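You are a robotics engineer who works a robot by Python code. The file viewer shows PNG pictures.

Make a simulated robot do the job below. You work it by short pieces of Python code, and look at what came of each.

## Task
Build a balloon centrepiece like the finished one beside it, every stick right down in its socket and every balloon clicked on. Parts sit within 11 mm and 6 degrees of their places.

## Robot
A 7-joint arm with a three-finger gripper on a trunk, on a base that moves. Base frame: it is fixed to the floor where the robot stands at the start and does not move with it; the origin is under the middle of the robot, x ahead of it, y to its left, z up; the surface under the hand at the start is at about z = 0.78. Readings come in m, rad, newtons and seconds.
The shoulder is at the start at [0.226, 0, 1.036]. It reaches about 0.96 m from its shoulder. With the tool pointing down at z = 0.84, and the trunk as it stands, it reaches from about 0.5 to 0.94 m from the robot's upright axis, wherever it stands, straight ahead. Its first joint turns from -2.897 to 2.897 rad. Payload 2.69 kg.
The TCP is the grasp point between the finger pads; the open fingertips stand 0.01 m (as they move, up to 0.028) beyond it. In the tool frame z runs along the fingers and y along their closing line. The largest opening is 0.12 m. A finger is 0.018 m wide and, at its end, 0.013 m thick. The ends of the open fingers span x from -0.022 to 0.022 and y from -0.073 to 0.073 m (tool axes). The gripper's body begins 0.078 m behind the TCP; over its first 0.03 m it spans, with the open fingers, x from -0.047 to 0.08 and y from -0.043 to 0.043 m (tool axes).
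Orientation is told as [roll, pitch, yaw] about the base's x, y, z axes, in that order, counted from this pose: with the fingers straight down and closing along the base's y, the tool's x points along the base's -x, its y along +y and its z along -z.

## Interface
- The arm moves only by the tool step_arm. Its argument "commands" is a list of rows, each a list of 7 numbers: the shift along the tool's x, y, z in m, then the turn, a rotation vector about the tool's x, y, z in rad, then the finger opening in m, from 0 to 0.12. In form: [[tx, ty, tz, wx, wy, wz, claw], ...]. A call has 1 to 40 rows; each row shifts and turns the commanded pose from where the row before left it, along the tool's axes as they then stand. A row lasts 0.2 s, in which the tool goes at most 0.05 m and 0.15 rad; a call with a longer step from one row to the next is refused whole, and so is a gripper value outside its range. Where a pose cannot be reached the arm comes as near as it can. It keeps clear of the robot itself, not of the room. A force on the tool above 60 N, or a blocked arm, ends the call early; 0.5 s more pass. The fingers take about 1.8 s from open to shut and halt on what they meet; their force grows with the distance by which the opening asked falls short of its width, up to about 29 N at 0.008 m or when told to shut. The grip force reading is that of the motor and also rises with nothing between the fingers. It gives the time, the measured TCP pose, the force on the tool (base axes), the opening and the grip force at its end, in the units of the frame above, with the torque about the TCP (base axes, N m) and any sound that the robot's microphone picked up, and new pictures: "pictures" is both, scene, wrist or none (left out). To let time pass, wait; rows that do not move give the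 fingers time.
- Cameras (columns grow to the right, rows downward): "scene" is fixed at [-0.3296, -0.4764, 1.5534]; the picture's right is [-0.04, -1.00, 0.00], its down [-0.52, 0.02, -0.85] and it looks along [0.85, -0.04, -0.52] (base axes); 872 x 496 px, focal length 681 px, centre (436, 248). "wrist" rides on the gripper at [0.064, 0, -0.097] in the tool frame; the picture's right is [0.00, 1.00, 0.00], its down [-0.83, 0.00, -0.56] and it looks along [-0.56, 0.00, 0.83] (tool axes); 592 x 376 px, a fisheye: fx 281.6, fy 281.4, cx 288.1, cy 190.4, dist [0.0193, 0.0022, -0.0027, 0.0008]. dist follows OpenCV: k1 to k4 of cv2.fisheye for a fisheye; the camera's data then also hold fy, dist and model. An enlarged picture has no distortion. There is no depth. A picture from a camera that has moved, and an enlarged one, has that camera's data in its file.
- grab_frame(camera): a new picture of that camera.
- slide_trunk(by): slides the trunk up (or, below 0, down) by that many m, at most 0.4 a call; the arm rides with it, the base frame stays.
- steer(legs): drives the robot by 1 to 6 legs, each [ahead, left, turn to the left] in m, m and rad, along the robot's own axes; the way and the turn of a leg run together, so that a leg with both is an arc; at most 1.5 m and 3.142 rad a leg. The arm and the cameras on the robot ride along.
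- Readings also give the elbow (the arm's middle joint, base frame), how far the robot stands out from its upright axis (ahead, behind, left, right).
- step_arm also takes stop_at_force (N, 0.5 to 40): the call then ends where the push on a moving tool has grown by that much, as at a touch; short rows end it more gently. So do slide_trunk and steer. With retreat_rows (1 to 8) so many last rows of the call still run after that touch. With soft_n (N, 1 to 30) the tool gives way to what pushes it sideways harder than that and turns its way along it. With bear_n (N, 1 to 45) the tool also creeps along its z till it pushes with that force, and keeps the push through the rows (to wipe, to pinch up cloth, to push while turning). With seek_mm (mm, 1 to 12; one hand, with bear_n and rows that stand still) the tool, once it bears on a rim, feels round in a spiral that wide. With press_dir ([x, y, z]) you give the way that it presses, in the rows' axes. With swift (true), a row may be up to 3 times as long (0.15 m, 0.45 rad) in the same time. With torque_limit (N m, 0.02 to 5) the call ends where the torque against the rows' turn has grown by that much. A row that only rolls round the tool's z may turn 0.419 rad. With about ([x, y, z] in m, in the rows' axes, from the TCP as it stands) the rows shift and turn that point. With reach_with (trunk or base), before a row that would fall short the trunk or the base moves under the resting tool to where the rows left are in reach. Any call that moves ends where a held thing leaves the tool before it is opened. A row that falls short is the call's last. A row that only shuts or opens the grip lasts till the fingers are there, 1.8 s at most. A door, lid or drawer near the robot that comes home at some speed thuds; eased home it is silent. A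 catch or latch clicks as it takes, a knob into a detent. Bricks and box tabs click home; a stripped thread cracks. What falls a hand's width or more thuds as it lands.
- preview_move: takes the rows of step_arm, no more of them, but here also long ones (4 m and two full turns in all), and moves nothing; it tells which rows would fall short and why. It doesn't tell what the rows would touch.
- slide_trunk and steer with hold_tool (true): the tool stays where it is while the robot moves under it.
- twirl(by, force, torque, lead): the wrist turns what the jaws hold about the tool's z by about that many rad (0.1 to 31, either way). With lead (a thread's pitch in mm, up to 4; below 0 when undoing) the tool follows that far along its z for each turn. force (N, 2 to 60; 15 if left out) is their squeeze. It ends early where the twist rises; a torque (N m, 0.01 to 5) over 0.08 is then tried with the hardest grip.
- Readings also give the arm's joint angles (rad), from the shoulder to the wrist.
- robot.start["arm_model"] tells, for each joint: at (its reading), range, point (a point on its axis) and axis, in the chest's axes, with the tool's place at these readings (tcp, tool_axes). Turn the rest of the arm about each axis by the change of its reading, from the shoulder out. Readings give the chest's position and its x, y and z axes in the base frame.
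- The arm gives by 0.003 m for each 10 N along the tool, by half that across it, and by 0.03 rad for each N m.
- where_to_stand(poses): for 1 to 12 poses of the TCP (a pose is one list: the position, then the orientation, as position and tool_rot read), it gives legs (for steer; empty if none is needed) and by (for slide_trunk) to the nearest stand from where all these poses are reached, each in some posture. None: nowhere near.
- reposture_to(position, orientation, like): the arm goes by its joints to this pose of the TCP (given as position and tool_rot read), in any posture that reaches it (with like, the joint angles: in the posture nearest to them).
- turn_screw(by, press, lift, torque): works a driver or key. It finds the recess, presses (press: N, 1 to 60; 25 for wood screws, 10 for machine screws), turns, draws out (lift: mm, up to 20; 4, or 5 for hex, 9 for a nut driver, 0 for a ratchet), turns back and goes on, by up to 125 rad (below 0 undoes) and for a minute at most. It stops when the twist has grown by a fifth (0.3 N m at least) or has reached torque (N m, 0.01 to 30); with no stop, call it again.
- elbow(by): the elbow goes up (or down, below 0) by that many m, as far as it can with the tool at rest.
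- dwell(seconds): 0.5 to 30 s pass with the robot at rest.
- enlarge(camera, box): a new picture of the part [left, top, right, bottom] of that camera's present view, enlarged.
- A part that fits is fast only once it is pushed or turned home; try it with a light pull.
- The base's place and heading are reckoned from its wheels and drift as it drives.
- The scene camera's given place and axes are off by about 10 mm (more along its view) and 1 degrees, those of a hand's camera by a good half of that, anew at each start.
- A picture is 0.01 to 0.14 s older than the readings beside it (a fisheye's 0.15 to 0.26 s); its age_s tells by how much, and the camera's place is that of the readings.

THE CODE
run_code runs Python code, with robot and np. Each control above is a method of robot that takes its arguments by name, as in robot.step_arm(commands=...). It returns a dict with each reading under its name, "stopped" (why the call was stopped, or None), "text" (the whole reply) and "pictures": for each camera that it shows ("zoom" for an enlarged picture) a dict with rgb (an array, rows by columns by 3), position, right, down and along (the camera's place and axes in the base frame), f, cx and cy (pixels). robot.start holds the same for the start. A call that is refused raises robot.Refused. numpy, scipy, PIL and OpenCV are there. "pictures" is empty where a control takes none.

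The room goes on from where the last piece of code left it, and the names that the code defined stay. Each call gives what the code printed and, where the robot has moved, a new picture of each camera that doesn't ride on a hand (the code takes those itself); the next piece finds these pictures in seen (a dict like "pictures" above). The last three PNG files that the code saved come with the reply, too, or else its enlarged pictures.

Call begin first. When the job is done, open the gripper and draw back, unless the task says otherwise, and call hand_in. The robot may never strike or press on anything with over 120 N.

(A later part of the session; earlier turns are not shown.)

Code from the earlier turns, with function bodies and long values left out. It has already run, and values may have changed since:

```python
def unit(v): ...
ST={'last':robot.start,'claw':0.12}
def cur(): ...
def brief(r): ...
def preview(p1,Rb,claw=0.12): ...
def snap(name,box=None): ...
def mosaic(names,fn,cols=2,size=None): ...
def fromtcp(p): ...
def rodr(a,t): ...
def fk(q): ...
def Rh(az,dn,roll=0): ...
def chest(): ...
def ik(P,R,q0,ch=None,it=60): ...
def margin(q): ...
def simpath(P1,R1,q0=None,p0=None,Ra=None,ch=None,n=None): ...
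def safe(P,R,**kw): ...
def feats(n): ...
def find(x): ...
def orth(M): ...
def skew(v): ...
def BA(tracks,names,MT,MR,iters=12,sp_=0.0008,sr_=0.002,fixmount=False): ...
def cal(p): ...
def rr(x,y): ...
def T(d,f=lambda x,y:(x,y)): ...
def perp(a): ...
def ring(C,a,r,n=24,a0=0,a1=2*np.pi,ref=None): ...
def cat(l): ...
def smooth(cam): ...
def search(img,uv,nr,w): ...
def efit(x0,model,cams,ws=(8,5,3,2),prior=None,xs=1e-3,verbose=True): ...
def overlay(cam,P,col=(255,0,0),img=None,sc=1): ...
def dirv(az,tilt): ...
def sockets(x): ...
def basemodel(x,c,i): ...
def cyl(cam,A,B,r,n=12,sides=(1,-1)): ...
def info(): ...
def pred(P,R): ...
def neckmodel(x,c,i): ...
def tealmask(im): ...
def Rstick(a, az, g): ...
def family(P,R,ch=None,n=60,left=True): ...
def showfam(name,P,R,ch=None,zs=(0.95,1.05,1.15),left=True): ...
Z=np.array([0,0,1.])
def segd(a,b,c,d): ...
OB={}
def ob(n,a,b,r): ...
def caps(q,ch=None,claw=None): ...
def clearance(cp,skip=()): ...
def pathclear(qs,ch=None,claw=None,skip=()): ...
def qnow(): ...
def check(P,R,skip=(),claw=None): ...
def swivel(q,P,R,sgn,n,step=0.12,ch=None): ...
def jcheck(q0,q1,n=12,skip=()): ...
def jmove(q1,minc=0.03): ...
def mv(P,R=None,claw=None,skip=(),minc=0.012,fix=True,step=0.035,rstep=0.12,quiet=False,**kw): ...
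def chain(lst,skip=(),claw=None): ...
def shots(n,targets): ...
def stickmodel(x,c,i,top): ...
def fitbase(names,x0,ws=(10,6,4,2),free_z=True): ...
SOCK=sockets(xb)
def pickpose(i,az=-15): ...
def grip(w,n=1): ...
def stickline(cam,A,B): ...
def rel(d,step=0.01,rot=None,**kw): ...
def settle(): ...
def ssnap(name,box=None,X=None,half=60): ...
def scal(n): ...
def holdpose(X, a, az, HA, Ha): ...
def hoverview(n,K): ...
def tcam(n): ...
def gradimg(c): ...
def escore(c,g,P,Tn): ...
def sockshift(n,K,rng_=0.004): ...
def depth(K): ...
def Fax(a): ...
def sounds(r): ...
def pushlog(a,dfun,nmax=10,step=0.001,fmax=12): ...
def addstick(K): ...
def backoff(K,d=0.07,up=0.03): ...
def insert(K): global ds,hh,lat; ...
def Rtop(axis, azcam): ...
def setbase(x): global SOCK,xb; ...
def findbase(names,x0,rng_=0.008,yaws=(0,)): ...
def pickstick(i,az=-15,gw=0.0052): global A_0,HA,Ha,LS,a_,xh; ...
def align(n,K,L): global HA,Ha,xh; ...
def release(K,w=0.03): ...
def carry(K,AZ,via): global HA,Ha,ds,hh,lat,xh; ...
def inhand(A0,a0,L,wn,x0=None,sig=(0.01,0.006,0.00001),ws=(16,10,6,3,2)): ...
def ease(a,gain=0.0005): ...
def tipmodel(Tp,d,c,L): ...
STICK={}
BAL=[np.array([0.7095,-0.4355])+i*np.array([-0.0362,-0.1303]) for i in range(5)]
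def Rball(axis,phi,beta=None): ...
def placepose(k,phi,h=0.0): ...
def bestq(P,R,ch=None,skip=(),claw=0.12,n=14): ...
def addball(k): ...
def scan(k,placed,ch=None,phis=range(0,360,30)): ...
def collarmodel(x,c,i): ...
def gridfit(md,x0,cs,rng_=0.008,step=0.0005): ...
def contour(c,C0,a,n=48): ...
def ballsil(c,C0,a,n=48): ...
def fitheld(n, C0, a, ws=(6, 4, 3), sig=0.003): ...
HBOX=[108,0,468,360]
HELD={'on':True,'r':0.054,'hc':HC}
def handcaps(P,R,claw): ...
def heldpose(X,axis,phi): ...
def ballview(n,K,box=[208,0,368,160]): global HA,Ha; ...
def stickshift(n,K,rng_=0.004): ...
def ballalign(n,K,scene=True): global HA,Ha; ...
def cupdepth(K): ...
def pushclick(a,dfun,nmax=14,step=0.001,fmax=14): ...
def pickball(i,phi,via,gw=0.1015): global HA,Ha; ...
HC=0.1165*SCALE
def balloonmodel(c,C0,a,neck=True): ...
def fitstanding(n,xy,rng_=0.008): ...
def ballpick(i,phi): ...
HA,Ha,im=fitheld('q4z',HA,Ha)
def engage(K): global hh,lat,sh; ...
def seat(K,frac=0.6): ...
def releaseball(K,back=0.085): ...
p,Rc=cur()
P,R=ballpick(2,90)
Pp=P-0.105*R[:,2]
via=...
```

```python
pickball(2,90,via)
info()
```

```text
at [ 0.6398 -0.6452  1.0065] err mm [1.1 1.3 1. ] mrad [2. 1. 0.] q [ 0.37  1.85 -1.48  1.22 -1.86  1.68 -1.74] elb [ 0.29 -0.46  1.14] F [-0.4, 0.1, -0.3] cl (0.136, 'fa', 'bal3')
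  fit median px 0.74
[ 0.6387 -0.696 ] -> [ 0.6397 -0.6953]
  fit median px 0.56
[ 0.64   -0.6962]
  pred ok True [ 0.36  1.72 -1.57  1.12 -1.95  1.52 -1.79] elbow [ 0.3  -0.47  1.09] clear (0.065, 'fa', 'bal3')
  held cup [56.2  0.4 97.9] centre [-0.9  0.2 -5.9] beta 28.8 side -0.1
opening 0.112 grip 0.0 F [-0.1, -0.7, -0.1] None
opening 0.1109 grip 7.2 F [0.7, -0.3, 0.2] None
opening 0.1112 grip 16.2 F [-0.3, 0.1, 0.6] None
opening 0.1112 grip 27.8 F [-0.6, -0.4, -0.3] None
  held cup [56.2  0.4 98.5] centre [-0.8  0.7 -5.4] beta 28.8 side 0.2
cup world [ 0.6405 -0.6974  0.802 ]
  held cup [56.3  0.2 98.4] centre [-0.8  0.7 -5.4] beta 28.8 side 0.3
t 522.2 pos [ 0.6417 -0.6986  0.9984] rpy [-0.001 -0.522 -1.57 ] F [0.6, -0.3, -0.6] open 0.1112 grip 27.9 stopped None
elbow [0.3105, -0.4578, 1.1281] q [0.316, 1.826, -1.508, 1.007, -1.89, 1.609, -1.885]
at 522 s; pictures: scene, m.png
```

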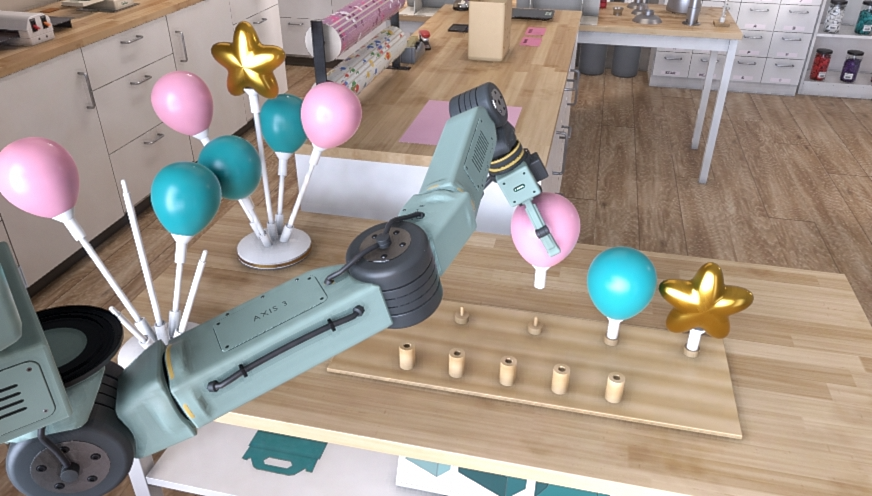

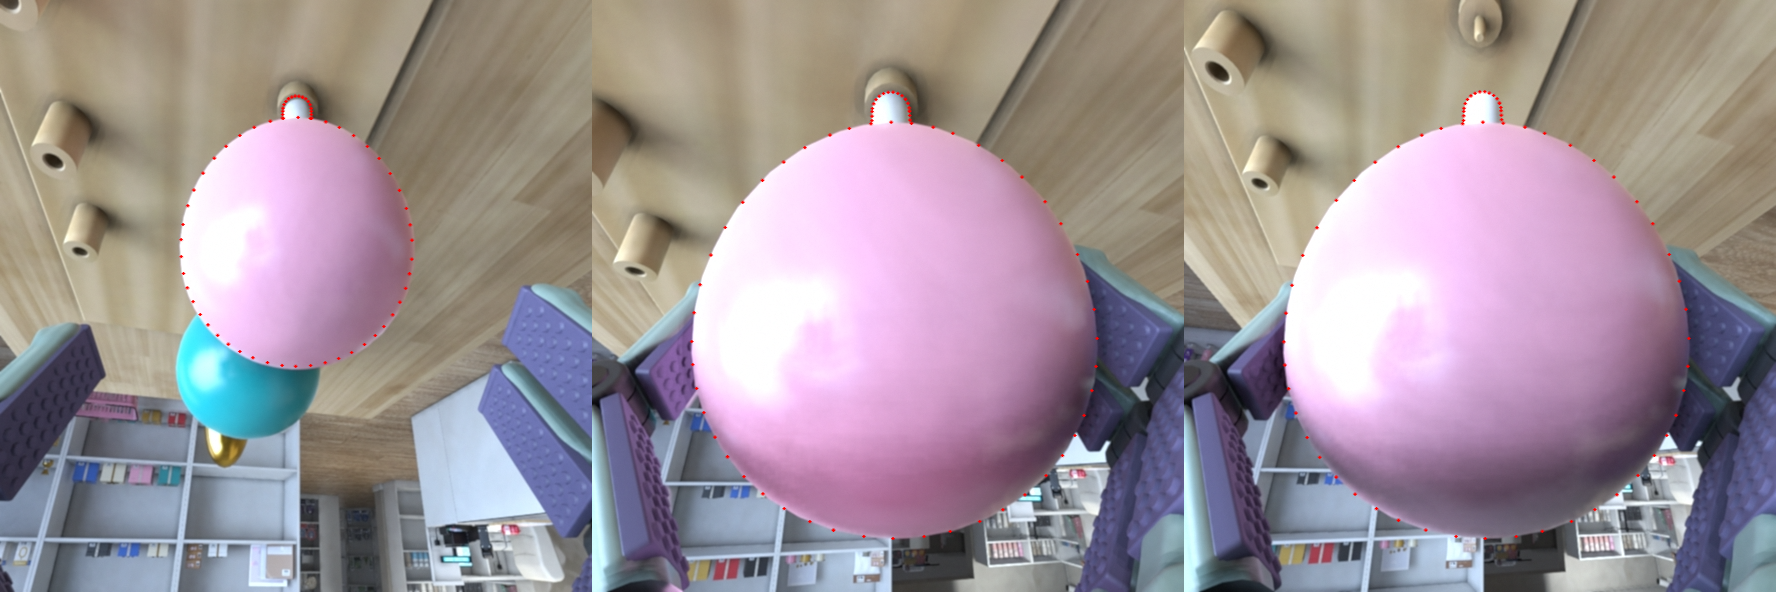

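```python
grip(0.105,3);settle();snap('q5z',HBOX);HA,Ha,im=fitheld('q5z',HA,Ha,ws=(4,3))
K='R';Tp,d=STICK[K];M,a=SOCK[K];ah=unit(a+0.3*(d-a))
for phi in (120,135,150):
    print(phi)
    wp=[heldpose((0.62,-0.55,0.97),Z,100),heldpose((0.56,-0.33,1.05),unit(Z+ah),phi-10),heldpose(Tp+0.045*d,ah,phi)]
    chain(wp); chain(wp+[heldpose(Tp+0.007*d,ah,phi),heldpose(Tp-0.021*d,ah,phi)],skip=('stR',))
    P,R=heldpose(Tp-0.021*d,ah,phi);chain(wp+[(P,R),(P-0.085*R[:,2],R)],skip=('stR',),claw=0.12)
```

```text
opening 0.1112 grip 18.1 F [0.3, -1.6, 0.1] None
  held cup [56.3  0.2 98.4] centre [-0.8  0.8 -5.4] beta 28.8 side 0.3
120
[ 0.62  -0.552  1.083] True [ 0.47  1.95 -1.31  1.49 -1.71  1.79 -1.73] q1max 0.47 elb [ 0.25 -0.46  1.18] (0.069, 'held', 'bal3')
[ 0.552 -0.355  1.16 ] True [ 0.56  2.01 -0.92  1.84 -1.3   1.93 -1.43] q1max 0.56 elb [ 0.22 -0.45  1.21] (0.158, 'neck', 'stR')
[ 0.538 -0.229  1.156] True [ 0.49  1.96 -0.77  2.03 -1.14  1.8  -1.2 ] q1max 0.55 elb [ 0.24 -0.45  1.2 ] (0.037, 'neck', 'stR')
[ 0.62  -0.552  1.083] True [ 0.47  1.95 -1.31  1.49 -1.71  1.79 -1.73] q1max 0.47 elb [ 0.25 -0.46  1.18] (0.069, 'held', 'bal3')
[ 0.552 -0.355  1.16 ] True [ 0.56  2.01 -0.92  1.84 -1.3   1.93 -1.43] q1max 0.56 elb [ 0.22 -0.45  1.21] (0.161, 'neck', 'hold0')
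[ 0.538 -0.229  1.156] True [ 0.49  1.96 -0.77  2.03 -1.14  1.8  -1.2 ] q1max 0.55 elb [ 0.24 -0.45  1.2 ] (0.13, 'neck', 'stC')
[ 0.544 -0.214  1.122] True [ 0.47  1.94 -0.83  2.11 -1.17  1.74 -1.14] q1max 0.48 elb [ 0.25 -0.46  1.19] (0.112, 'fb', 'stC')
[ 0.548 -0.203  1.096] True [ 0.46  1.93 -0.87  2.17 -1.21  1.69 -1.1 ] q1max 0.46 elb [ 0.25 -0.46  1.18] (0.099, 'fb', 'stC')
[ 0.62  -0.552  1.083] True [ 0.47  1.95 -1.31  1.49 -1.71  1.79 -1.73] q1max 0.47 elb [ 0.25 -0.46  1.18] (0.069, 'held', 'bal3')
[ 0.552 -0.355  1.16 ] True [ 0.56  2.01 -0.92  1.84 -1.3   1.93 -1.43] q1max 0.56 elb [ 0.22 -0.45  1.21] (0.161, 'neck', 'hold0')
[ 0.538 -0.229  1.156] True [ 0.49  1.96 -0.77  2.03 -1.14  1.8  -1.2 ] q1max 0.55 elb [ 0.24 -0.45  1.2 ] (0.13, 'neck', 'stC')
[ 0.548 -0.203  1.096] True [ 0.46  1.93 -0.87  2.17 -1.21  1.69 -1.1 ] q1max 0.48 elb [ 0.25 -0.46  1.18] (0.095, 'fb', 'stC')
[ 0.516 -0.198  1.175] True [ 0.47  2.02 -0.7   2.04 -1.06  1.82 -1.12] q1max 0.47 elb [ 0.24 -0.44  1.22] (0.097, 'fb', 'stC')
135
[ 0.62  -0.552  1.083] True [ 0.47  1.95 -1.31  1.49 -1.71  1.79 -1.73] q1max 0.47 elb [ 0.25 -0.46  1.18] (0.069, 'held', 'bal3')
[ 0.552 -0.354  1.16 ] True [ 0.61  1.95 -0.86  1.89 -1.32  1.86 -1.67] q1max 0.61 elb [ 0.2  -0.46  1.19] (0.158, 'neck', 'stR')
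[ 0.539 -0.229  1.156] True [ 0.53  1.89 -0.73  2.09 -1.17  1.71 -1.44] q1max 0.60 elb [ 0.22 -0.47  1.18] (0.037, 'neck', 'stR')
[ 0.62  -0.552  1.083] True [ 0.47  1.95 -1.31  1.49 -1.71  1.79 -1.73] q1max 0.47 elb [ 0.25 -0.46  1.18] (0.069, 'held', 'bal3')
[ 0.552 -0.354  1.16 ] True [ 0.61  1.95 -0.86  1.89 -1.32  1.86 -1.67] q1max 0.61 elb [ 0.2  -0.46  1.19] (0.161, 'neck', 'hold0')
[ 0.539 -0.229  1.156] True [ 0.53  1.89 -0.73  2.09 -1.17  1.71 -1.44] q1max 0.60 elb [ 0.22 -0.47  1.18] (0.129, 'fb', 'stC')
[ 0.544 -0.214  1.122] True [ 0.52  1.87 -0.78  2.18 -1.21  1.66 -1.38] q1max 0.53 elb [ 0.23 -0.47  1.17] (0.103, 'fb', 'stC')
[ 0.548 -0.202  1.097] True [ 0.51  1.85 -0.83  2.23 -1.25  1.61 -1.34] q1max 0.52 elb [ 0.23 -0.47  1.16] (0.089, 'fb', 'stC')
[ 0.62  -0.552  1.083] True [ 0.47  1.95 -1.31  1.49 -1.71  1.79 -1.73] q1max 0.47 elb [ 0.25 -0.46  1.18] (0.069, 'held', 'bal3')
[ 0.552 -0.354  1.16 ] True [ 0.61  1.95 -0.86  1.89 -1.32  1.86 -1.67] q1max 0.61 elb [ 0.2  -0.46  1.19] (0.161, 'neck', 'hold0')
[ 0.539 -0.229  1.156] True [ 0.53  1.89 -0.73  2.09 -1.17  1.71 -1.44] q1max 0.60 elb [ 0.22 -0.47  1.18] (0.127, 'fb', 'stC')
[ 0.548 -0.202  1.097] True [ 0.51  1.85 -0.83  2.23 -1.25  1.61 -1.34] q1max 0.53 elb [ 0.23 -0.47  1.16] (0.084, 'fb', 'stC')
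[ 0.508 -0.204  1.171] True [ 0.54  1.93 -0.64  2.12 -1.09  1.74 -1.37] q1max 0.54 elb [ 0.22 -0.46  1.19] (0.089, 'fb', 'stC')
150
[ 0.62  -0.552  1.083] True [ 0.47  1.95 -1.31  1.49 -1.71  1.79 -1.73] q1max 0.47 elb [ 0.25 -0.46  1.18] (0.069, 'held', 'bal3')
[ 0.553 -0.354  1.161] True [ 0.64  1.87 -0.81  1.92 -1.31  1.79 -1.92] q1max 0.65 elb [ 0.19 -0.47  1.17] (0.158, 'neck', 'stR')
[ 0.539 -0.228  1.156] True [ 0.57  1.81 -0.69  2.13 -1.18  1.63 -1.7 ] q1max 0.64 elb [ 0.21 -0.48  1.15] (0.037, 'neck', 'stR')
[ 0.62  -0.552  1.083] True [ 0.47  1.95 -1.31  1.49 -1.71  1.79 -1.73] q1max 0.47 elb [ 0.25 -0.46  1.18] (0.069, 'held', 'bal3')
[ 0.553 -0.354  1.161] True [ 0.64  1.87 -0.81  1.92 -1.31  1.79 -1.92] q1max 0.65 elb [ 0.19 -0.47  1.17] (0.162, 'neck', 'hold0')
[ 0.539 -0.228  1.156] True [ 0.57  1.81 -0.69  2.13 -1.18  1.63 -1.7 ] q1max 0.64 elb [ 0.21 -0.48  1.15] (0.126, 'fb', 'stC')
[ 0.545 -0.213  1.122] True [ 0.56  1.78 -0.75  2.22 -1.23  1.58 -1.64] q1max 0.57 elb [ 0.22 -0.48  1.14] (0.099, 'fb', 'stC')
[ 0.549 -0.202  1.097] True [ 0.55  1.76 -0.8   2.28 -1.28  1.54 -1.6 ] q1max 0.56 elb [ 0.22 -0.48  1.13] (0.085, 'fb', 'stC')
[ 0.62  -0.552  1.083] True [ 0.47  1.95 -1.31  1.49 -1.71  1.79 -1.73] q1max 0.47 elb [ 0.25 -0.46  1.18] (0.069, 'held', 'bal3')
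[ 0.553 -0.354  1.161] True [ 0.64  1.87 -0.81  1.92 -1.31  1.79 -1.92] q1max 0.65 elb [ 0.19 -0.47  1.17] (0.162, 'neck', 'hold0')
[ 0.539 -0.228  1.156] True [ 0.57  1.81 -0.69  2.13 -1.18  1.63 -1.7 ] q1max 0.64 elb [ 0.21 -0.48  1.15] (0.123, 'fb', 'stC')
[ 0.549 -0.202  1.097] True [ 0.55  1.76 -0.8   2.28 -1.28  1.54 -1.6 ] q1max 0.57 elb [ 0.22 -0.48  1.13] (0.079, 'fb', 'stC')
[ 0.503 -0.211  1.167] True [ 0.6   1.83 -0.6   2.18 -1.1   1.66 -1.64] q1max 0.60 elb [ 0.2  -0.48  1.16] (0.088, 'fb', 'stC')
at 523 s; pictures: scene, 986_zoom.png
```

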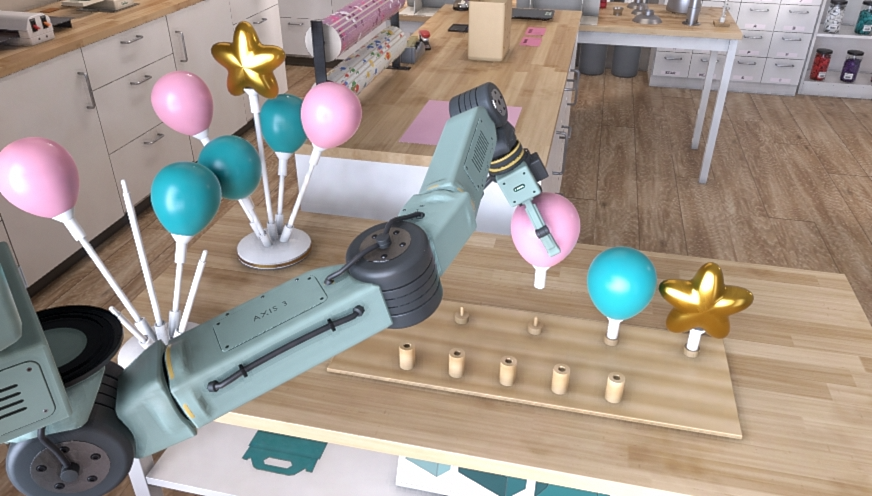

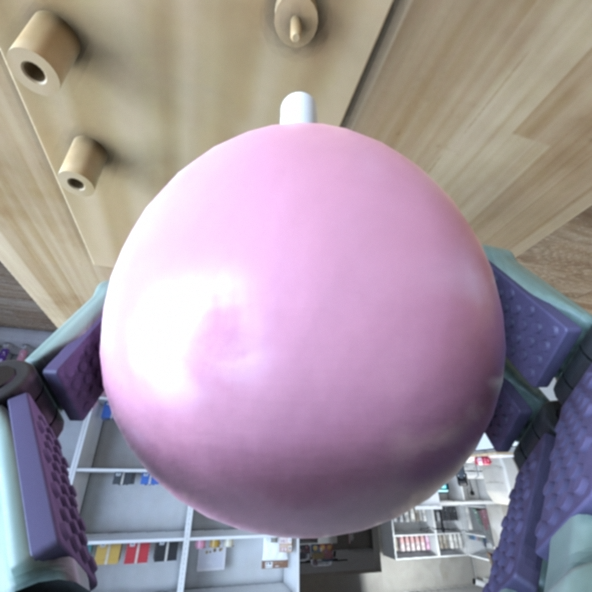

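```python
phi=120
for P,R in [heldpose((0.62,-0.55,0.97),Z,100),heldpose((0.56,-0.33,1.05),unit(Z+ah),phi-10)]: mv(P,R,fix=False,quiet=True)
mv(*heldpose(Tp+0.03*d,ah,phi),minc=0.01)
sh,lat,hh=ballalign('r1',K)
```

```text
at [ 0.5438 -0.2229  1.1429] err mm [ 3.5 -0.   0.3] mrad [-3.  2.  1.] q [ 0.47  1.95 -0.79  2.05 -1.16  1.78 -1.18] elb [ 0.25 -0.45  1.2 ] F [-0.7, 0.0, -0.8] cl (0.023, 'neck', 'stR')
  held cup [56.4  0.3 98.4] centre [-0.8  0.8 -5.3] beta 28.9 side 0.2
  stick shift [ 3.1 -0.   0.5] cup over tip 29.7 lateral [ 0.2 -0.3 -0.1] angle 1.0
at 530 s; pictures: scene, m.png
```

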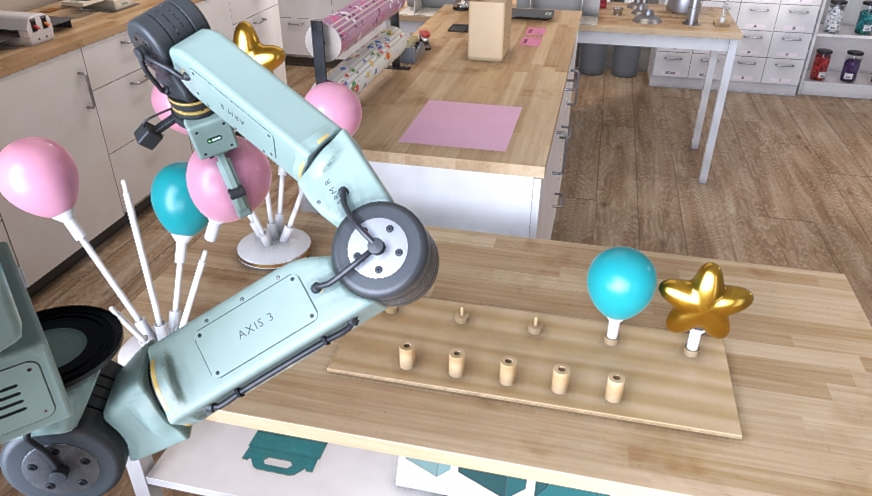

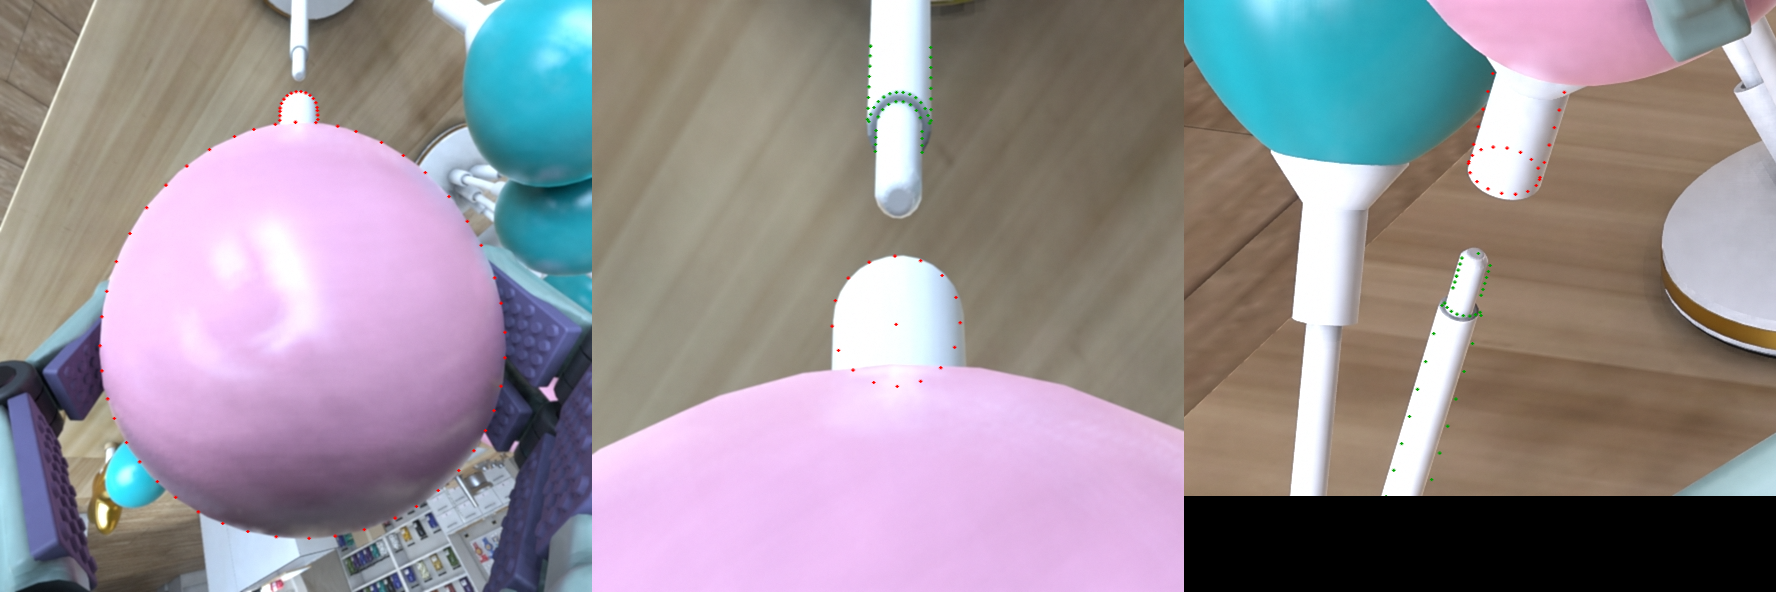

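```python
r=rel(-(hh-0.007)*d-lat,step=0.003,stop_at_force=3);settle();brief(r)
sh,lat,hh=ballalign('r2',K)
```

```text
t 531.6 pos [ 0.5437 -0.2138  1.1213] rpy [ 0.328 -0.206 -1.163] F [-0.2, 0.2, -0.5] open 0.1112 grip 18.0 stopped None
  held cup [56.4  0.3 98.4] centre [-0.8  0.8 -5.4] beta 28.9 side 0.3
  stick shift [ 0.3 -0.6 -0.2] cup over tip 6.8 lateral [-0.7  0.4  0. ] angle 1.1
at 532 s; pictures: scene, m.png
```

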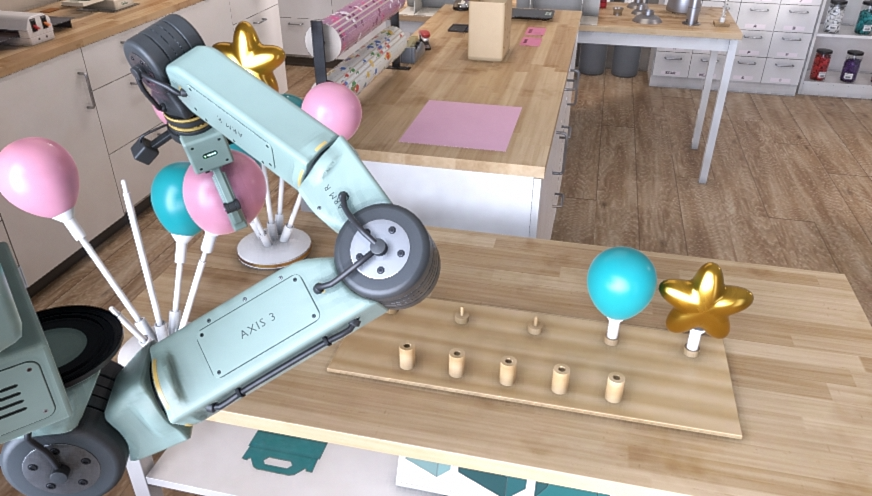

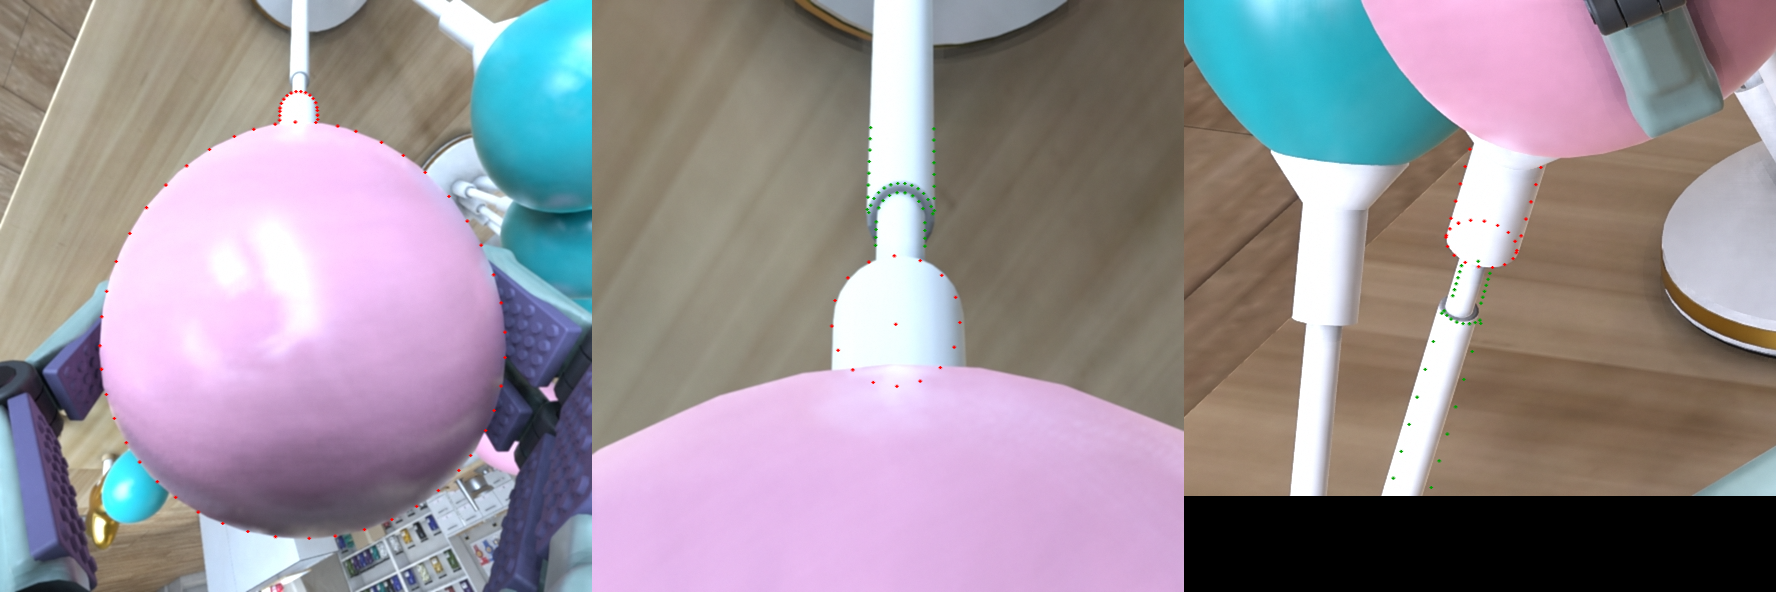

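```python
if engage(K):
    ok=seat(K);print('seated',ok)
ballview('r3',K)
```

```text
depth 7.8 Fax -0.7 Flat [ 0.4 -0.3 -0.1] Tq [ 0.    0.   -0.05] None []
shift [1.  1.2 0.7] depth 14.9 Fax -0.5 Flat [ 0.6 -0.9 -0.3] Tq [0.   0.02 0.02] None []
  depth 17.3 Fax -0.1 Flat [-0.  -0.2 -0.1] Tq [-0.02 -0.06 -0.04] 0.1112 18.5 ['heard: snap'] 
time: 539.1
position: [0.5483, -0.2023, 1.1007]
tool_rot: [0.33, -0.208, -1.165]
force: [0.0, -0.1, -0.2]
mean force: [0.28, -0.13, 0.01]
wrist_torque: [-0.02, -0.06, -0.04]
opening: 0.1112
grip_force: 18.5
joint angles: [0.445, 1.93, -0.867, 2.15, -1.203, 1.705, -1.103]
elbow: [0.2531, -0.4551, 1.1852]
joints allow a turn about the tool's z of: [4.189, -1.92]
trunk travel left (down, up): [-0.613, 0.0]
robot x, y, heading: [0.0485, 0.0504, -0.97]
stands out: [0.611, 0.306, 0.34, 0.306]
chest position: [0.1218, -0.052, 1.0372]
chest axes: [[0.5646, -0.8254, 0.0], [0.8254, 0.5646, 0.0], [0.0, 0.0, 1.0]]
heard: snap
  depth 16.3 Fax 1.3 Flat [-0.9  0.3 -0. ] Tq [ 0.   -0.07 -0.03] 0.1112 17.8 [] 
  depth 17.6 Fax 3.7 Flat [0.1 0.6 0.3] Tq [-0.01 -0.07 -0.04] 0.1112 18.1 [] 
  depth 17.6 Fax 3.9 Flat [0.5 0.5 0.3] Tq [-0.03 -0.03 -0.03] 0.1112 17.7 [] 
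  depth 17.5 Fax 5.6 Flat [ 0.1 -0.1 -0. ] Tq [-0.04 -0.13 -0.03] 0.1112 18.1 [] 
seated True
  held cup [55.9  0.3 98.7] centre [-0.8  0.8 -5.4] beta 28.6 side 0.2
  cup over tip -17.5 lateral [1.7 1.8 1.1] angle 1.0
at 543 s; pictures: scene, m.png
```

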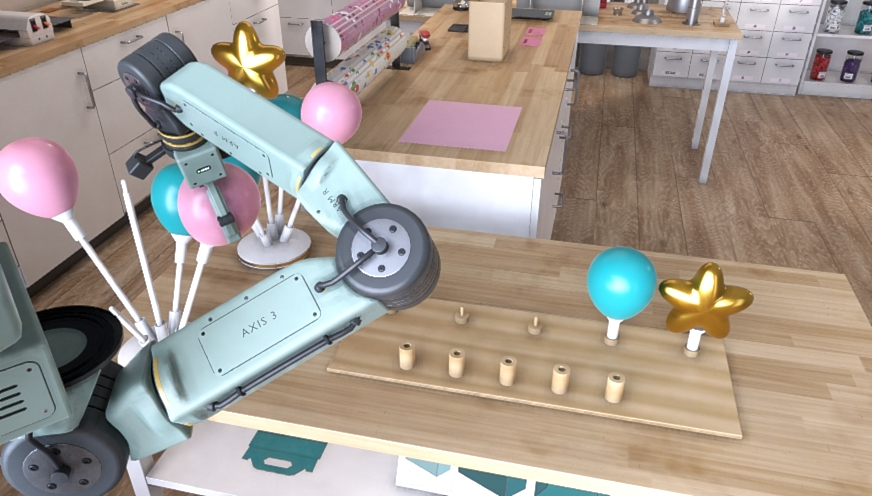

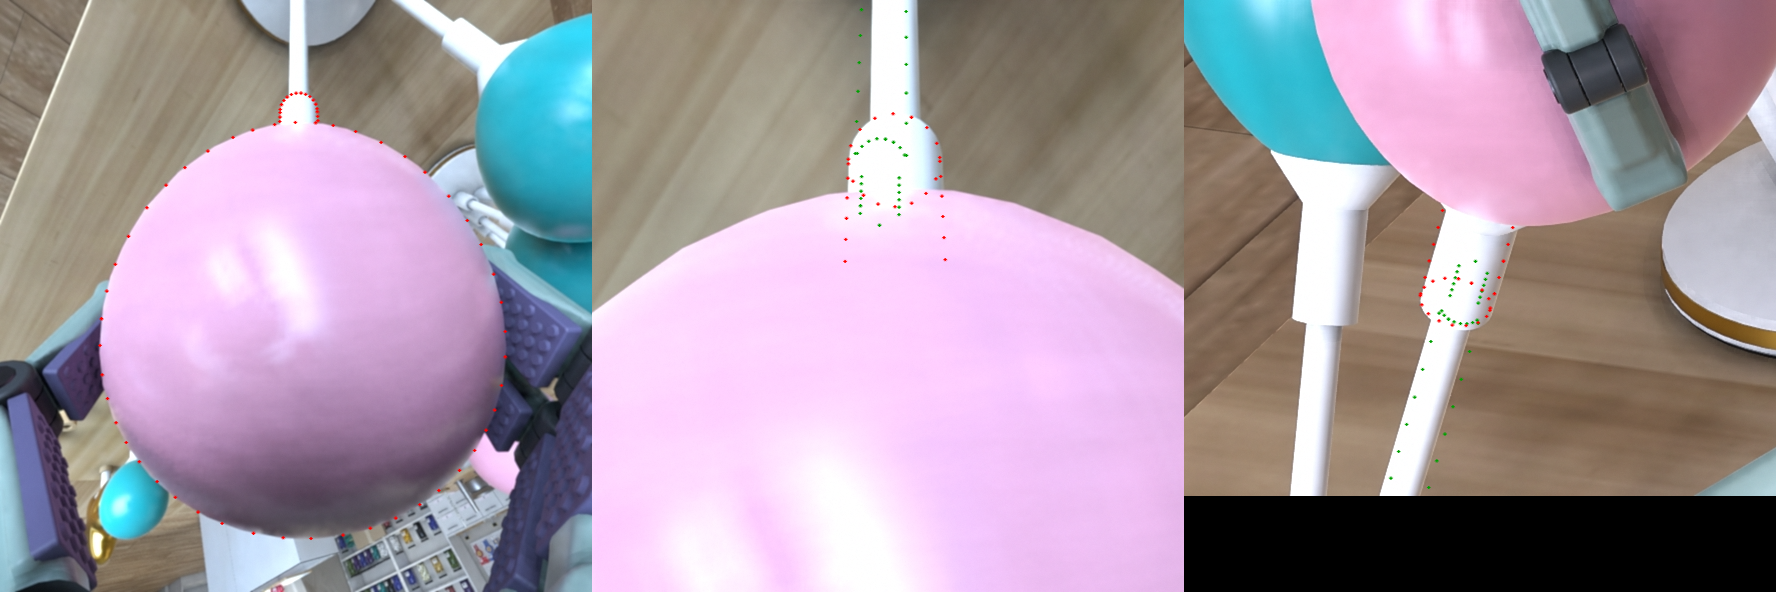

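```python
releaseball(K)
ssnap('r4S',X=Tp-0.02*d,half=42)
for phi in (90,95,100,105,110,120):
    P,R=ballpick(3,phi);Pp=P-0.105*R[:,2];print(phi)
    via=[((0.50,-0.30,1.22),Rball(Z,120,25)),((0.60,-0.55,1.08),Rball(Z,105,30))]
    chain(via+[(Pp,R),(P,R),(P+[0,0,0.035],R),(P+[0,0,0.085],R)],skip=('bal3',))
```

```text
opening 0.1122 grip 0.1 F [-0.7, -0.2, -0.5] None
opening 0.1197 grip 0.2 F [-0.6, -0.3, 0.1] None
back 0.085
t 549.6 pos [ 0.5148 -0.197   1.1789] rpy [ 0.336 -0.206 -1.168] F [0.1, 0.5, 1.1] open 0.1197 grip 0.0 stopped None
elbow [0.2458, -0.4394, 1.2175] q [0.456, 2.018, -0.691, 2.03, -1.063, 1.836, -1.114]
90
[ 0.5  -0.3   1.22] False [ 0.63  2.16 -0.76  1.88 -1.16  2.01 -1.56] q1max 0.63 elb [ 0.19 -0.42  1.26] (0.038, 'fb', 'bR')
[ 0.6  -0.55  1.08] False [ 0.57  1.96 -1.3   1.6  -1.69  1.73 -1.77] q1max 0.64 elb [ 0.22 -0.46  1.18] (0.058, 'fb', 'bR')
[ 0.603 -0.777  1.006] True [ 0.3   1.82 -1.53  0.74 -1.88  1.52 -2.12] q1max 0.56 elb [ 0.31 -0.46  1.13] (0.119, 'fa', 'bal4')
[ 0.603 -0.83   0.915] True [ 0.14  1.68 -1.57  0.35 -1.92  1.32 -2.3 ] q1max 0.29 elb [ 0.37 -0.44  1.08] (0.04, 'fa', 'bal4')
[ 0.603 -0.83   0.95 ] False [ 0.07  1.73 -1.55  0.2  -1.91  1.34 -2.4 ] q1max 0.09 elb [ 0.39 -0.42  1.1 ] (0.043, 'fa', 'bal4')
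[ 0.603 -0.83   1.   ] False [ 0.23  1.81 -1.59  0.52 -1.85  1.43 -2.26] q1max 0.23 elb [ 0.34 -0.45  1.12] (0.064, 'fa', 'bal4')
95
[ 0.5  -0.3   1.22] False [ 0.63  2.16 -0.76  1.88 -1.16  2.01 -1.56] q1max 0.63 elb [ 0.19 -0.42  1.26] (0.038, 'fb', 'bR')
[ 0.6  -0.55  1.08] False [ 0.57  1.96 -1.3   1.6  -1.69  1.73 -1.77] q1max 0.64 elb [ 0.22 -0.46  1.18] (0.058, 'fb', 'bR')
[ 0.598 -0.777  1.006] True [ 0.36  1.82 -1.5   0.82 -1.87  1.49 -2.18] q1max 0.57 elb [ 0.29 -0.46  1.13] (0.115, 'fa', 'bal4')
[ 0.603 -0.829  0.915] True [ 0.22  1.68 -1.55  0.49 -1.91  1.31 -2.33] q1max 0.35 elb [ 0.34 -0.45  1.08] (0.034, 'fa', 'bal4')
[ 0.603 -0.829  0.95 ] True [ 0.17  1.73 -1.53  0.38 -1.89  1.34 -2.4 ] q1max 0.20 elb [ 0.36 -0.44  1.1 ] (0.038, 'fa', 'bal4')
[ 0.603 -0.829  1.   ] False [ 0.02  1.8  -1.53  0.09 -1.87  1.36 -2.56] q1max 0.08 elb [ 0.4  -0.41  1.12] (0.055, 'fa', 'bal4')
100
[ 0.5  -0.3   1.22] False [ 0.63  2.16 -0.76  1.88 -1.16  2.01 -1.56] q1max 0.63 elb [ 0.19 -0.42  1.26] (0.038, 'fb', 'bR')
[ 0.6  -0.55  1.08] False [ 0.57  1.96 -1.3   1.6  -1.69  1.73 -1.77] q1max 0.64 elb [ 0.22 -0.46  1.18] (0.058, 'fb', 'bR')
[ 0.594 -0.778  1.006] True [ 0.41  1.81 -1.48  0.88 -1.85  1.47 -2.25] q1max 0.57 elb [ 0.28 -0.47  1.13] (0.11, 'fa', 'bal4')
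[ 0.603 -0.829  0.915] True [ 0.27  1.68 -1.53  0.57 -1.9   1.29 -2.39] q1max 0.39 elb [ 0.33 -0.46  1.08] (0.028, 'fa', 'bal4')
[ 0.603 -0.829  0.95 ] True [ 0.23  1.72 -1.51  0.48 -1.88  1.33 -2.45] q1max 0.26 elb [ 0.34 -0.45  1.09] (0.032, 'fa', 'bal4')
[ 0.603 -0.829  1.   ] False [ 0.09  1.8  -1.49  0.2  -1.87  1.35 -2.61] q1max 0.19 elb [ 0.38 -0.42  1.12] (0.049, 'fa', 'bal4')
105
[ 0.5  -0.3   1.22] False [ 0.63  2.16 -0.76  1.88 -1.16  2.01 -1.56] q1max 0.63 elb [ 0.19 -0.42  1.26] (0.038, 'fb', 'bR')
[ 0.6  -0.55  1.08] False [ 0.57  1.96 -1.3   1.6  -1.69  1.73 -1.77] q1max 0.64 elb [ 0.22 -0.46  1.18] (0.058, 'fb', 'bR')
[ 0.59  -0.779  1.006] True [ 0.45  1.8  -1.45  0.93 -1.84  1.44 -2.32] q1max 0.58 elb [ 0.26 -0.48  1.12] (0.105, 'fa', 'bal4')
[ 0.603 -0.829  0.915] True [ 0.31  1.67 -1.51  0.62 -1.88  1.27 -2.47] q1max 0.43 elb [ 0.31 -0.47  1.08] (0.022, 'fa', 'bal4')
[ 0.603 -0.829  0.95 ] True [ 0.28  1.72 -1.49  0.55 -1.87  1.31 -2.51] q1max 0.30 elb [ 0.32 -0.46  1.09] (0.026, 'fa', 'bal4')
[ 0.603 -0.829  1.   ] True [ 0.17  1.79 -1.47  0.32 -1.84  1.35 -2.64] q1max 0.24 elb [ 0.36 -0.44  1.12] (0.044, 'fa', 'bal4')
110
[ 0.5  -0.3   1.22] False [ 0.63  2.16 -0.76  1.88 -1.16  2.01 -1.56] q1max 0.63 elb [ 0.19 -0.42  1.26] (0.038, 'fb', 'bR')
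[ 0.6  -0.55  1.08] False [ 0.57  1.96 -1.3   1.6  -1.69  1.73 -1.77] q1max 0.64 elb [ 0.22 -0.46  1.18] (0.058, 'fb', 'bR')
[ 0.586 -0.78   1.006] True [ 0.49  1.79 -1.43  0.96 -1.82  1.42 -2.41] q1max 0.59 elb [ 0.25 -0.48  1.12] (0.1, 'fa', 'bal4')
[ 0.604 -0.829  0.915] True [ 0.34  1.66 -1.48  0.65 -1.87  1.26 -2.55] q1max 0.47 elb [ 0.3  -0.47  1.07] (0.016, 'fa', 'bal4')
[ 0.604 -0.829  0.95 ] True [ 0.31  1.71 -1.47  0.59 -1.85  1.29 -2.59] q1max 0.33 elb [ 0.31 -0.47  1.09] (0.02, 'fa', 'bal4')
[ 0.604 -0.829  1.   ] True [ 0.23  1.78 -1.45  0.41 -1.82  1.34 -2.7 ] q1max 0.28 elb [ 0.34 -0.45  1.12] (0.039, 'fa', 'bal4')
120
[ 0.5  -0.3   1.22] False [ 0.63  2.16 -0.76  1.88 -1.16  2.01 -1.56] q1max 0.63 elb [ 0.19 -0.42  1.26] (0.038, 'fb', 'bR')
[ 0.6  -0.55  1.08] False [ 0.57  1.96 -1.3   1.6  -1.69  1.73 -1.77] q1max 0.64 elb [ 0.22 -0.46  1.18] (0.058, 'fb', 'bR')
[ 0.578 -0.784  1.006] True [ 0.55  1.77 -1.38  0.99 -1.78  1.38 -2.61] q1max 0.62 elb [ 0.23 -0.48  1.11] (0.089, 'fa', 'bal4')
[ 0.604 -0.829  0.915] True [ 0.39  1.65 -1.44  0.68 -1.82  1.23 -2.75] q1max 0.52 elb [ 0.29 -0.48  1.07] (0.005, 'fa', 'bal4')
[ 0.604 -0.829  0.95 ] True [ 0.36  1.7  -1.42  0.62 -1.8   1.27 -2.78] q1max 0.37 elb [ 0.3  -0.47  1.09] (0.009, 'fa', 'bal4')
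[ 0.604 -0.829  1.   ] True [ 0.28  1.77 -1.4   0.47 -1.78  1.32 -2.87] q1max 0.33 elb [ 0.32 -0.46  1.11] (0.03, 'fa', 'bal4')
at 550 s; pictures: scene, 1027_zoom.png
```

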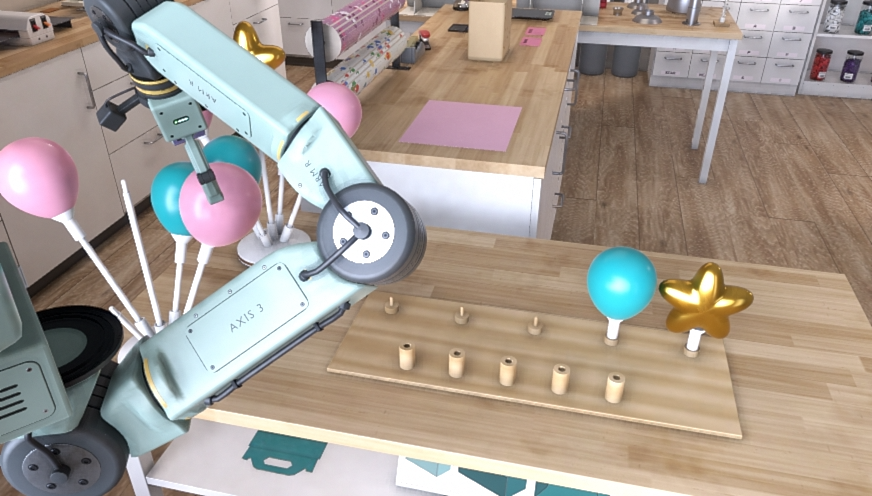

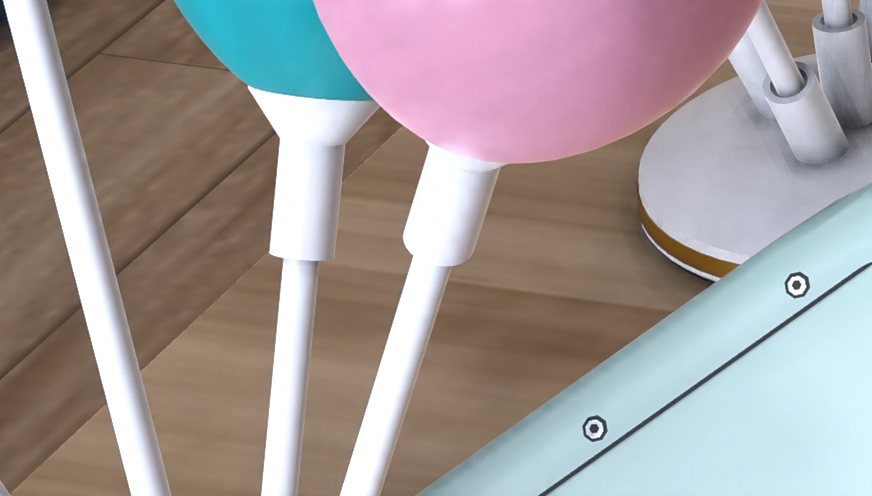

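```python
p,Rc=cur()
phi=104
P,R=ballpick(3,phi);Pp=P-0.105*R[:,2]
via=[(p-0.02*Rc[:,2],Rc),((0.49,-0.33,1.17),Rc),((0.57,-0.55,1.08),Rball(Z,110,30))]
chain(via+[(Pp,R),(P,R),(P+[0,0,0.035],R),(P+[-0.012,0.03,0.075],R)],skip=('bal3',))
for P_,R_ in via: print(preview(P_,R_)[:200])
HELD['on']=True
scan('N',[],phis=range(260,400,20))
HELD['on']=False
```

```text
[ 0.507 -0.196  1.197] True [ 0.46  2.04 -0.66  1.99 -1.03  1.86 -1.12] q1max 0.46 elb [ 0.24 -0.44  1.22] (0.048, 'fa', 'bR')
[ 0.49 -0.33  1.17] True [ 0.64  1.8  -0.65  1.98 -1.18  1.97 -1.43] q1max 0.64 elb [ 0.19 -0.48  1.14] (0.036, 'fb', 'bR')
[ 0.57 -0.55  1.08] True [ 0.62  1.79 -1.12  1.71 -1.81  1.86 -1.88] q1max 0.65 elb [ 0.2  -0.48  1.13] (0.063, 'fb', 'bR')
[ 0.591 -0.778  1.006] True [ 0.43  1.72 -1.3   0.92 -2.    1.52 -2.34] q1max 0.62 elb [ 0.27 -0.48  1.1 ] (0.106, 'fa', 'bal4')
[ 0.603 -0.829  0.915] True [ 0.3   1.62 -1.34  0.61 -2.05  1.32 -2.47] q1max 0.41 elb [ 0.32 -0.47  1.06] (0.024, 'fa', 'bal4')
[ 0.603 -0.829  0.95 ] True [ 0.26  1.67 -1.33  0.54 -2.03  1.36 -2.52] q1max 0.28 elb [ 0.33 -0.46  1.08] (0.027, 'fa', 'bal4')
[ 0.591 -0.799  0.99 ] True [ 0.39  1.71 -1.31  0.81 -2.01  1.47 -2.4 ] q1max 0.39 elb [ 0.29 -0.48  1.1 ] (0.056, 'fa', 'bal4')
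every row is in reach
every row is in reach
every row is in reach
-- N with []
260 [-0.19  1.4  -0.73  2.56 -1.49  1.86 -3.  ] (0.024, 'fore', 'bR') hover True m 0.00 (0.024, 'fore', 'bR')
280 [ 0.06  1.7  -0.89  2.45 -1.22  1.49  2.82] (0.055, 'cam', 'bR') hover True m 0.12 (0.07, 'cam', 'bR')
300 [ 0.11  1.9  -1.    2.33 -1.01  1.4   2.37] (0.053, 'cam', 'bR') hover True m 0.22 (0.068, 'cam', 'bR')
320 [ 0.02  1.96 -1.07  2.23 -0.92  1.51  2.04] (0.046, 'cam', 'stC') hover True m 0.16 (0.067, 'cam', 'stC')
340 [-0.14  1.94 -1.1   2.14 -0.92  1.71  1.8 ] (0.032, 'cam', 'stC') hover True m 0.17 (0.057, 'cam', 'stC')
360 [-0.21  2.06 -1.2   2.08 -0.87  1.77  1.48] (0.046, 'cam', 'stC') hover True m 0.05 (0.067, 'cam', 'stC')
380 [-0.32  2.1  -1.27  2.05 -0.9   1.88  1.22] (0.049, 'fore', 'bR') hover True m 0.01 (0.066, 'cam', 'bL')
at 550 s; pictures: scene
```

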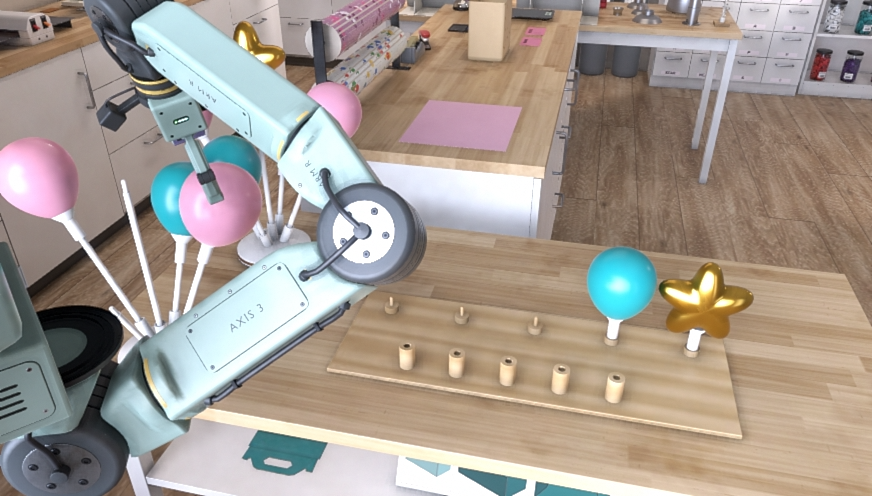

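```python
def pickball2(i,phi,via,lift2):
    global HA,Ha
    sk=('bal%d'%i,);ob(sk[0],np.r_[BAL[i],0.921],None,0.055)
    for P,R in via: mv(P,R,fix=False,quiet=True)
    P,R=ballpick(i,phi);mv(P-0.105*R[:,2],R,skip=sk)
    snap('q0z',[128,0,448,320]);x,im0=fitstanding('q0z',BAL[i],0.012);print(BAL[i],'->',x);BAL[i]=x
    P,R=ballpick(i,phi);mv(P-0.055*R[:,2],R,skip=sk,step=0.015,quiet=True)
    snap('q1z',[128,0,448,320]);x,im1=fitstanding('q1z',BAL[i],0.004);print(x)
    if np.linalg.norm(x-BAL[i])>0.003: mosaic([im0,im1],'m.png');raise RuntimeError('views disagree')
    BAL[i]=x;P,R=ballpick(i,phi);check(P,R,skip=sk)
    t=preview(P,R)
    if 'every row' not in t: raise RuntimeError(t)
    r=rel(P-cur()[0],step=0.005,stop_at_force=3)
    if r['stopped']: raise RuntimeError(r['text'])
    settle();snap('q2z',HBOX);p,Rc=cur();HA,Ha,im=fitheld('q2z',Rc.T@(np.r_[BAL[i],0.8045]-p),Rc.T@Z,ws=(10,6,4,3))
    ctr=HA+HC*Ha
    if abs(ctr[1])>0.0012 or abs(ctr[0])>0.002: rel(Rc@np.array([ctr[0],ctr[1],0]),step=0.002);settle();HA=HA-[ctr[0],ctr[1],0]
    for w in (0.112,0.1085,0.105,0.1015,0.098):
        r=grip(w,2)
        if r['grip_force']>13: break
    settle();snap('q3z',HBOX);HA,Ha,im=fitheld('q3z',HA,Ha);p,Rc=cur();print('cup world',p+Rc@HA)
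    t=preview(p+[0,0,0.035],Rc)
    if 'every row' not in t: raise RuntimeError(t)
    r=rel([0,0,0.035],step=0.003,stop_at_force=5)
    if r['stopped']: raise RuntimeError(r['text'])
    OB.pop(sk[0]);HELD['on']=True;rel(lift2,step=0.015);settle();snap('q4z',HBOX);HA,Ha,im2=fitheld('q4z',HA,Ha);brief(ST['last'])
    mosaic([im0,im,im2],'m.png',cols=3)
pickball2(3,104,via,[-0.005,0.03,0.04]);info()
```

```text
at [ 0.5899 -0.7786  1.0053] err mm [-0.8 -0.1 -0.2] mrad [-3. -2. -0.] q [ 0.44  1.79 -1.44  0.92 -1.87  1.46 -2.3 ] elb [ 0.26 -0.48  1.12] F [0.7, -0.1, 0.0] cl (0.107, 'fa', 'bal4')
  fit median px 1.37
[ 0.6027 -0.8265] -> [ 0.6027 -0.8259]
  fit median px 0.76
[ 0.6028 -0.8247]
  pred ok True [ 0.31  1.67 -1.5   0.62 -1.91  1.28 -2.44] elbow [ 0.31 -0.47  1.07] clear (0.025, 'fa', 'bal4')
  held cup [57.6  2.2 93.6] centre [  0.3   1.7 -10.1] beta 29.0 side -0.2
opening 0.1119 grip 0.0 F [0.5, -0.4, -0.2] None
opening 0.1099 grip 7.1 F [-0.6, 0.4, -0.2] None
opening 0.1099 grip 13.7 F [-0.2, 0.1, 2.2] None
  held cup [58.2  0.4 93.2] centre [  0.9  -0.1 -10.5] beta 28.9 side -0.2
cup world [ 0.6033 -0.8253  0.8058]
  held cup [58.8  0.5 93.2] centre [  0.9   0.1 -10.2] beta 29.3 side -0.2
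t 571.4 pos [ 0.5991 -0.7991  0.9913] rpy [-0.009 -0.524 -1.324] F [0.4, 0.4, -0.1] open 0.1099 grip 12.9 stopped None
elbow [0.292, -0.4672, 1.114] q [0.368, 1.777, -1.475, 0.766, -1.862, 1.408, -2.381]
at 571 s; pictures: scene, m.png
```

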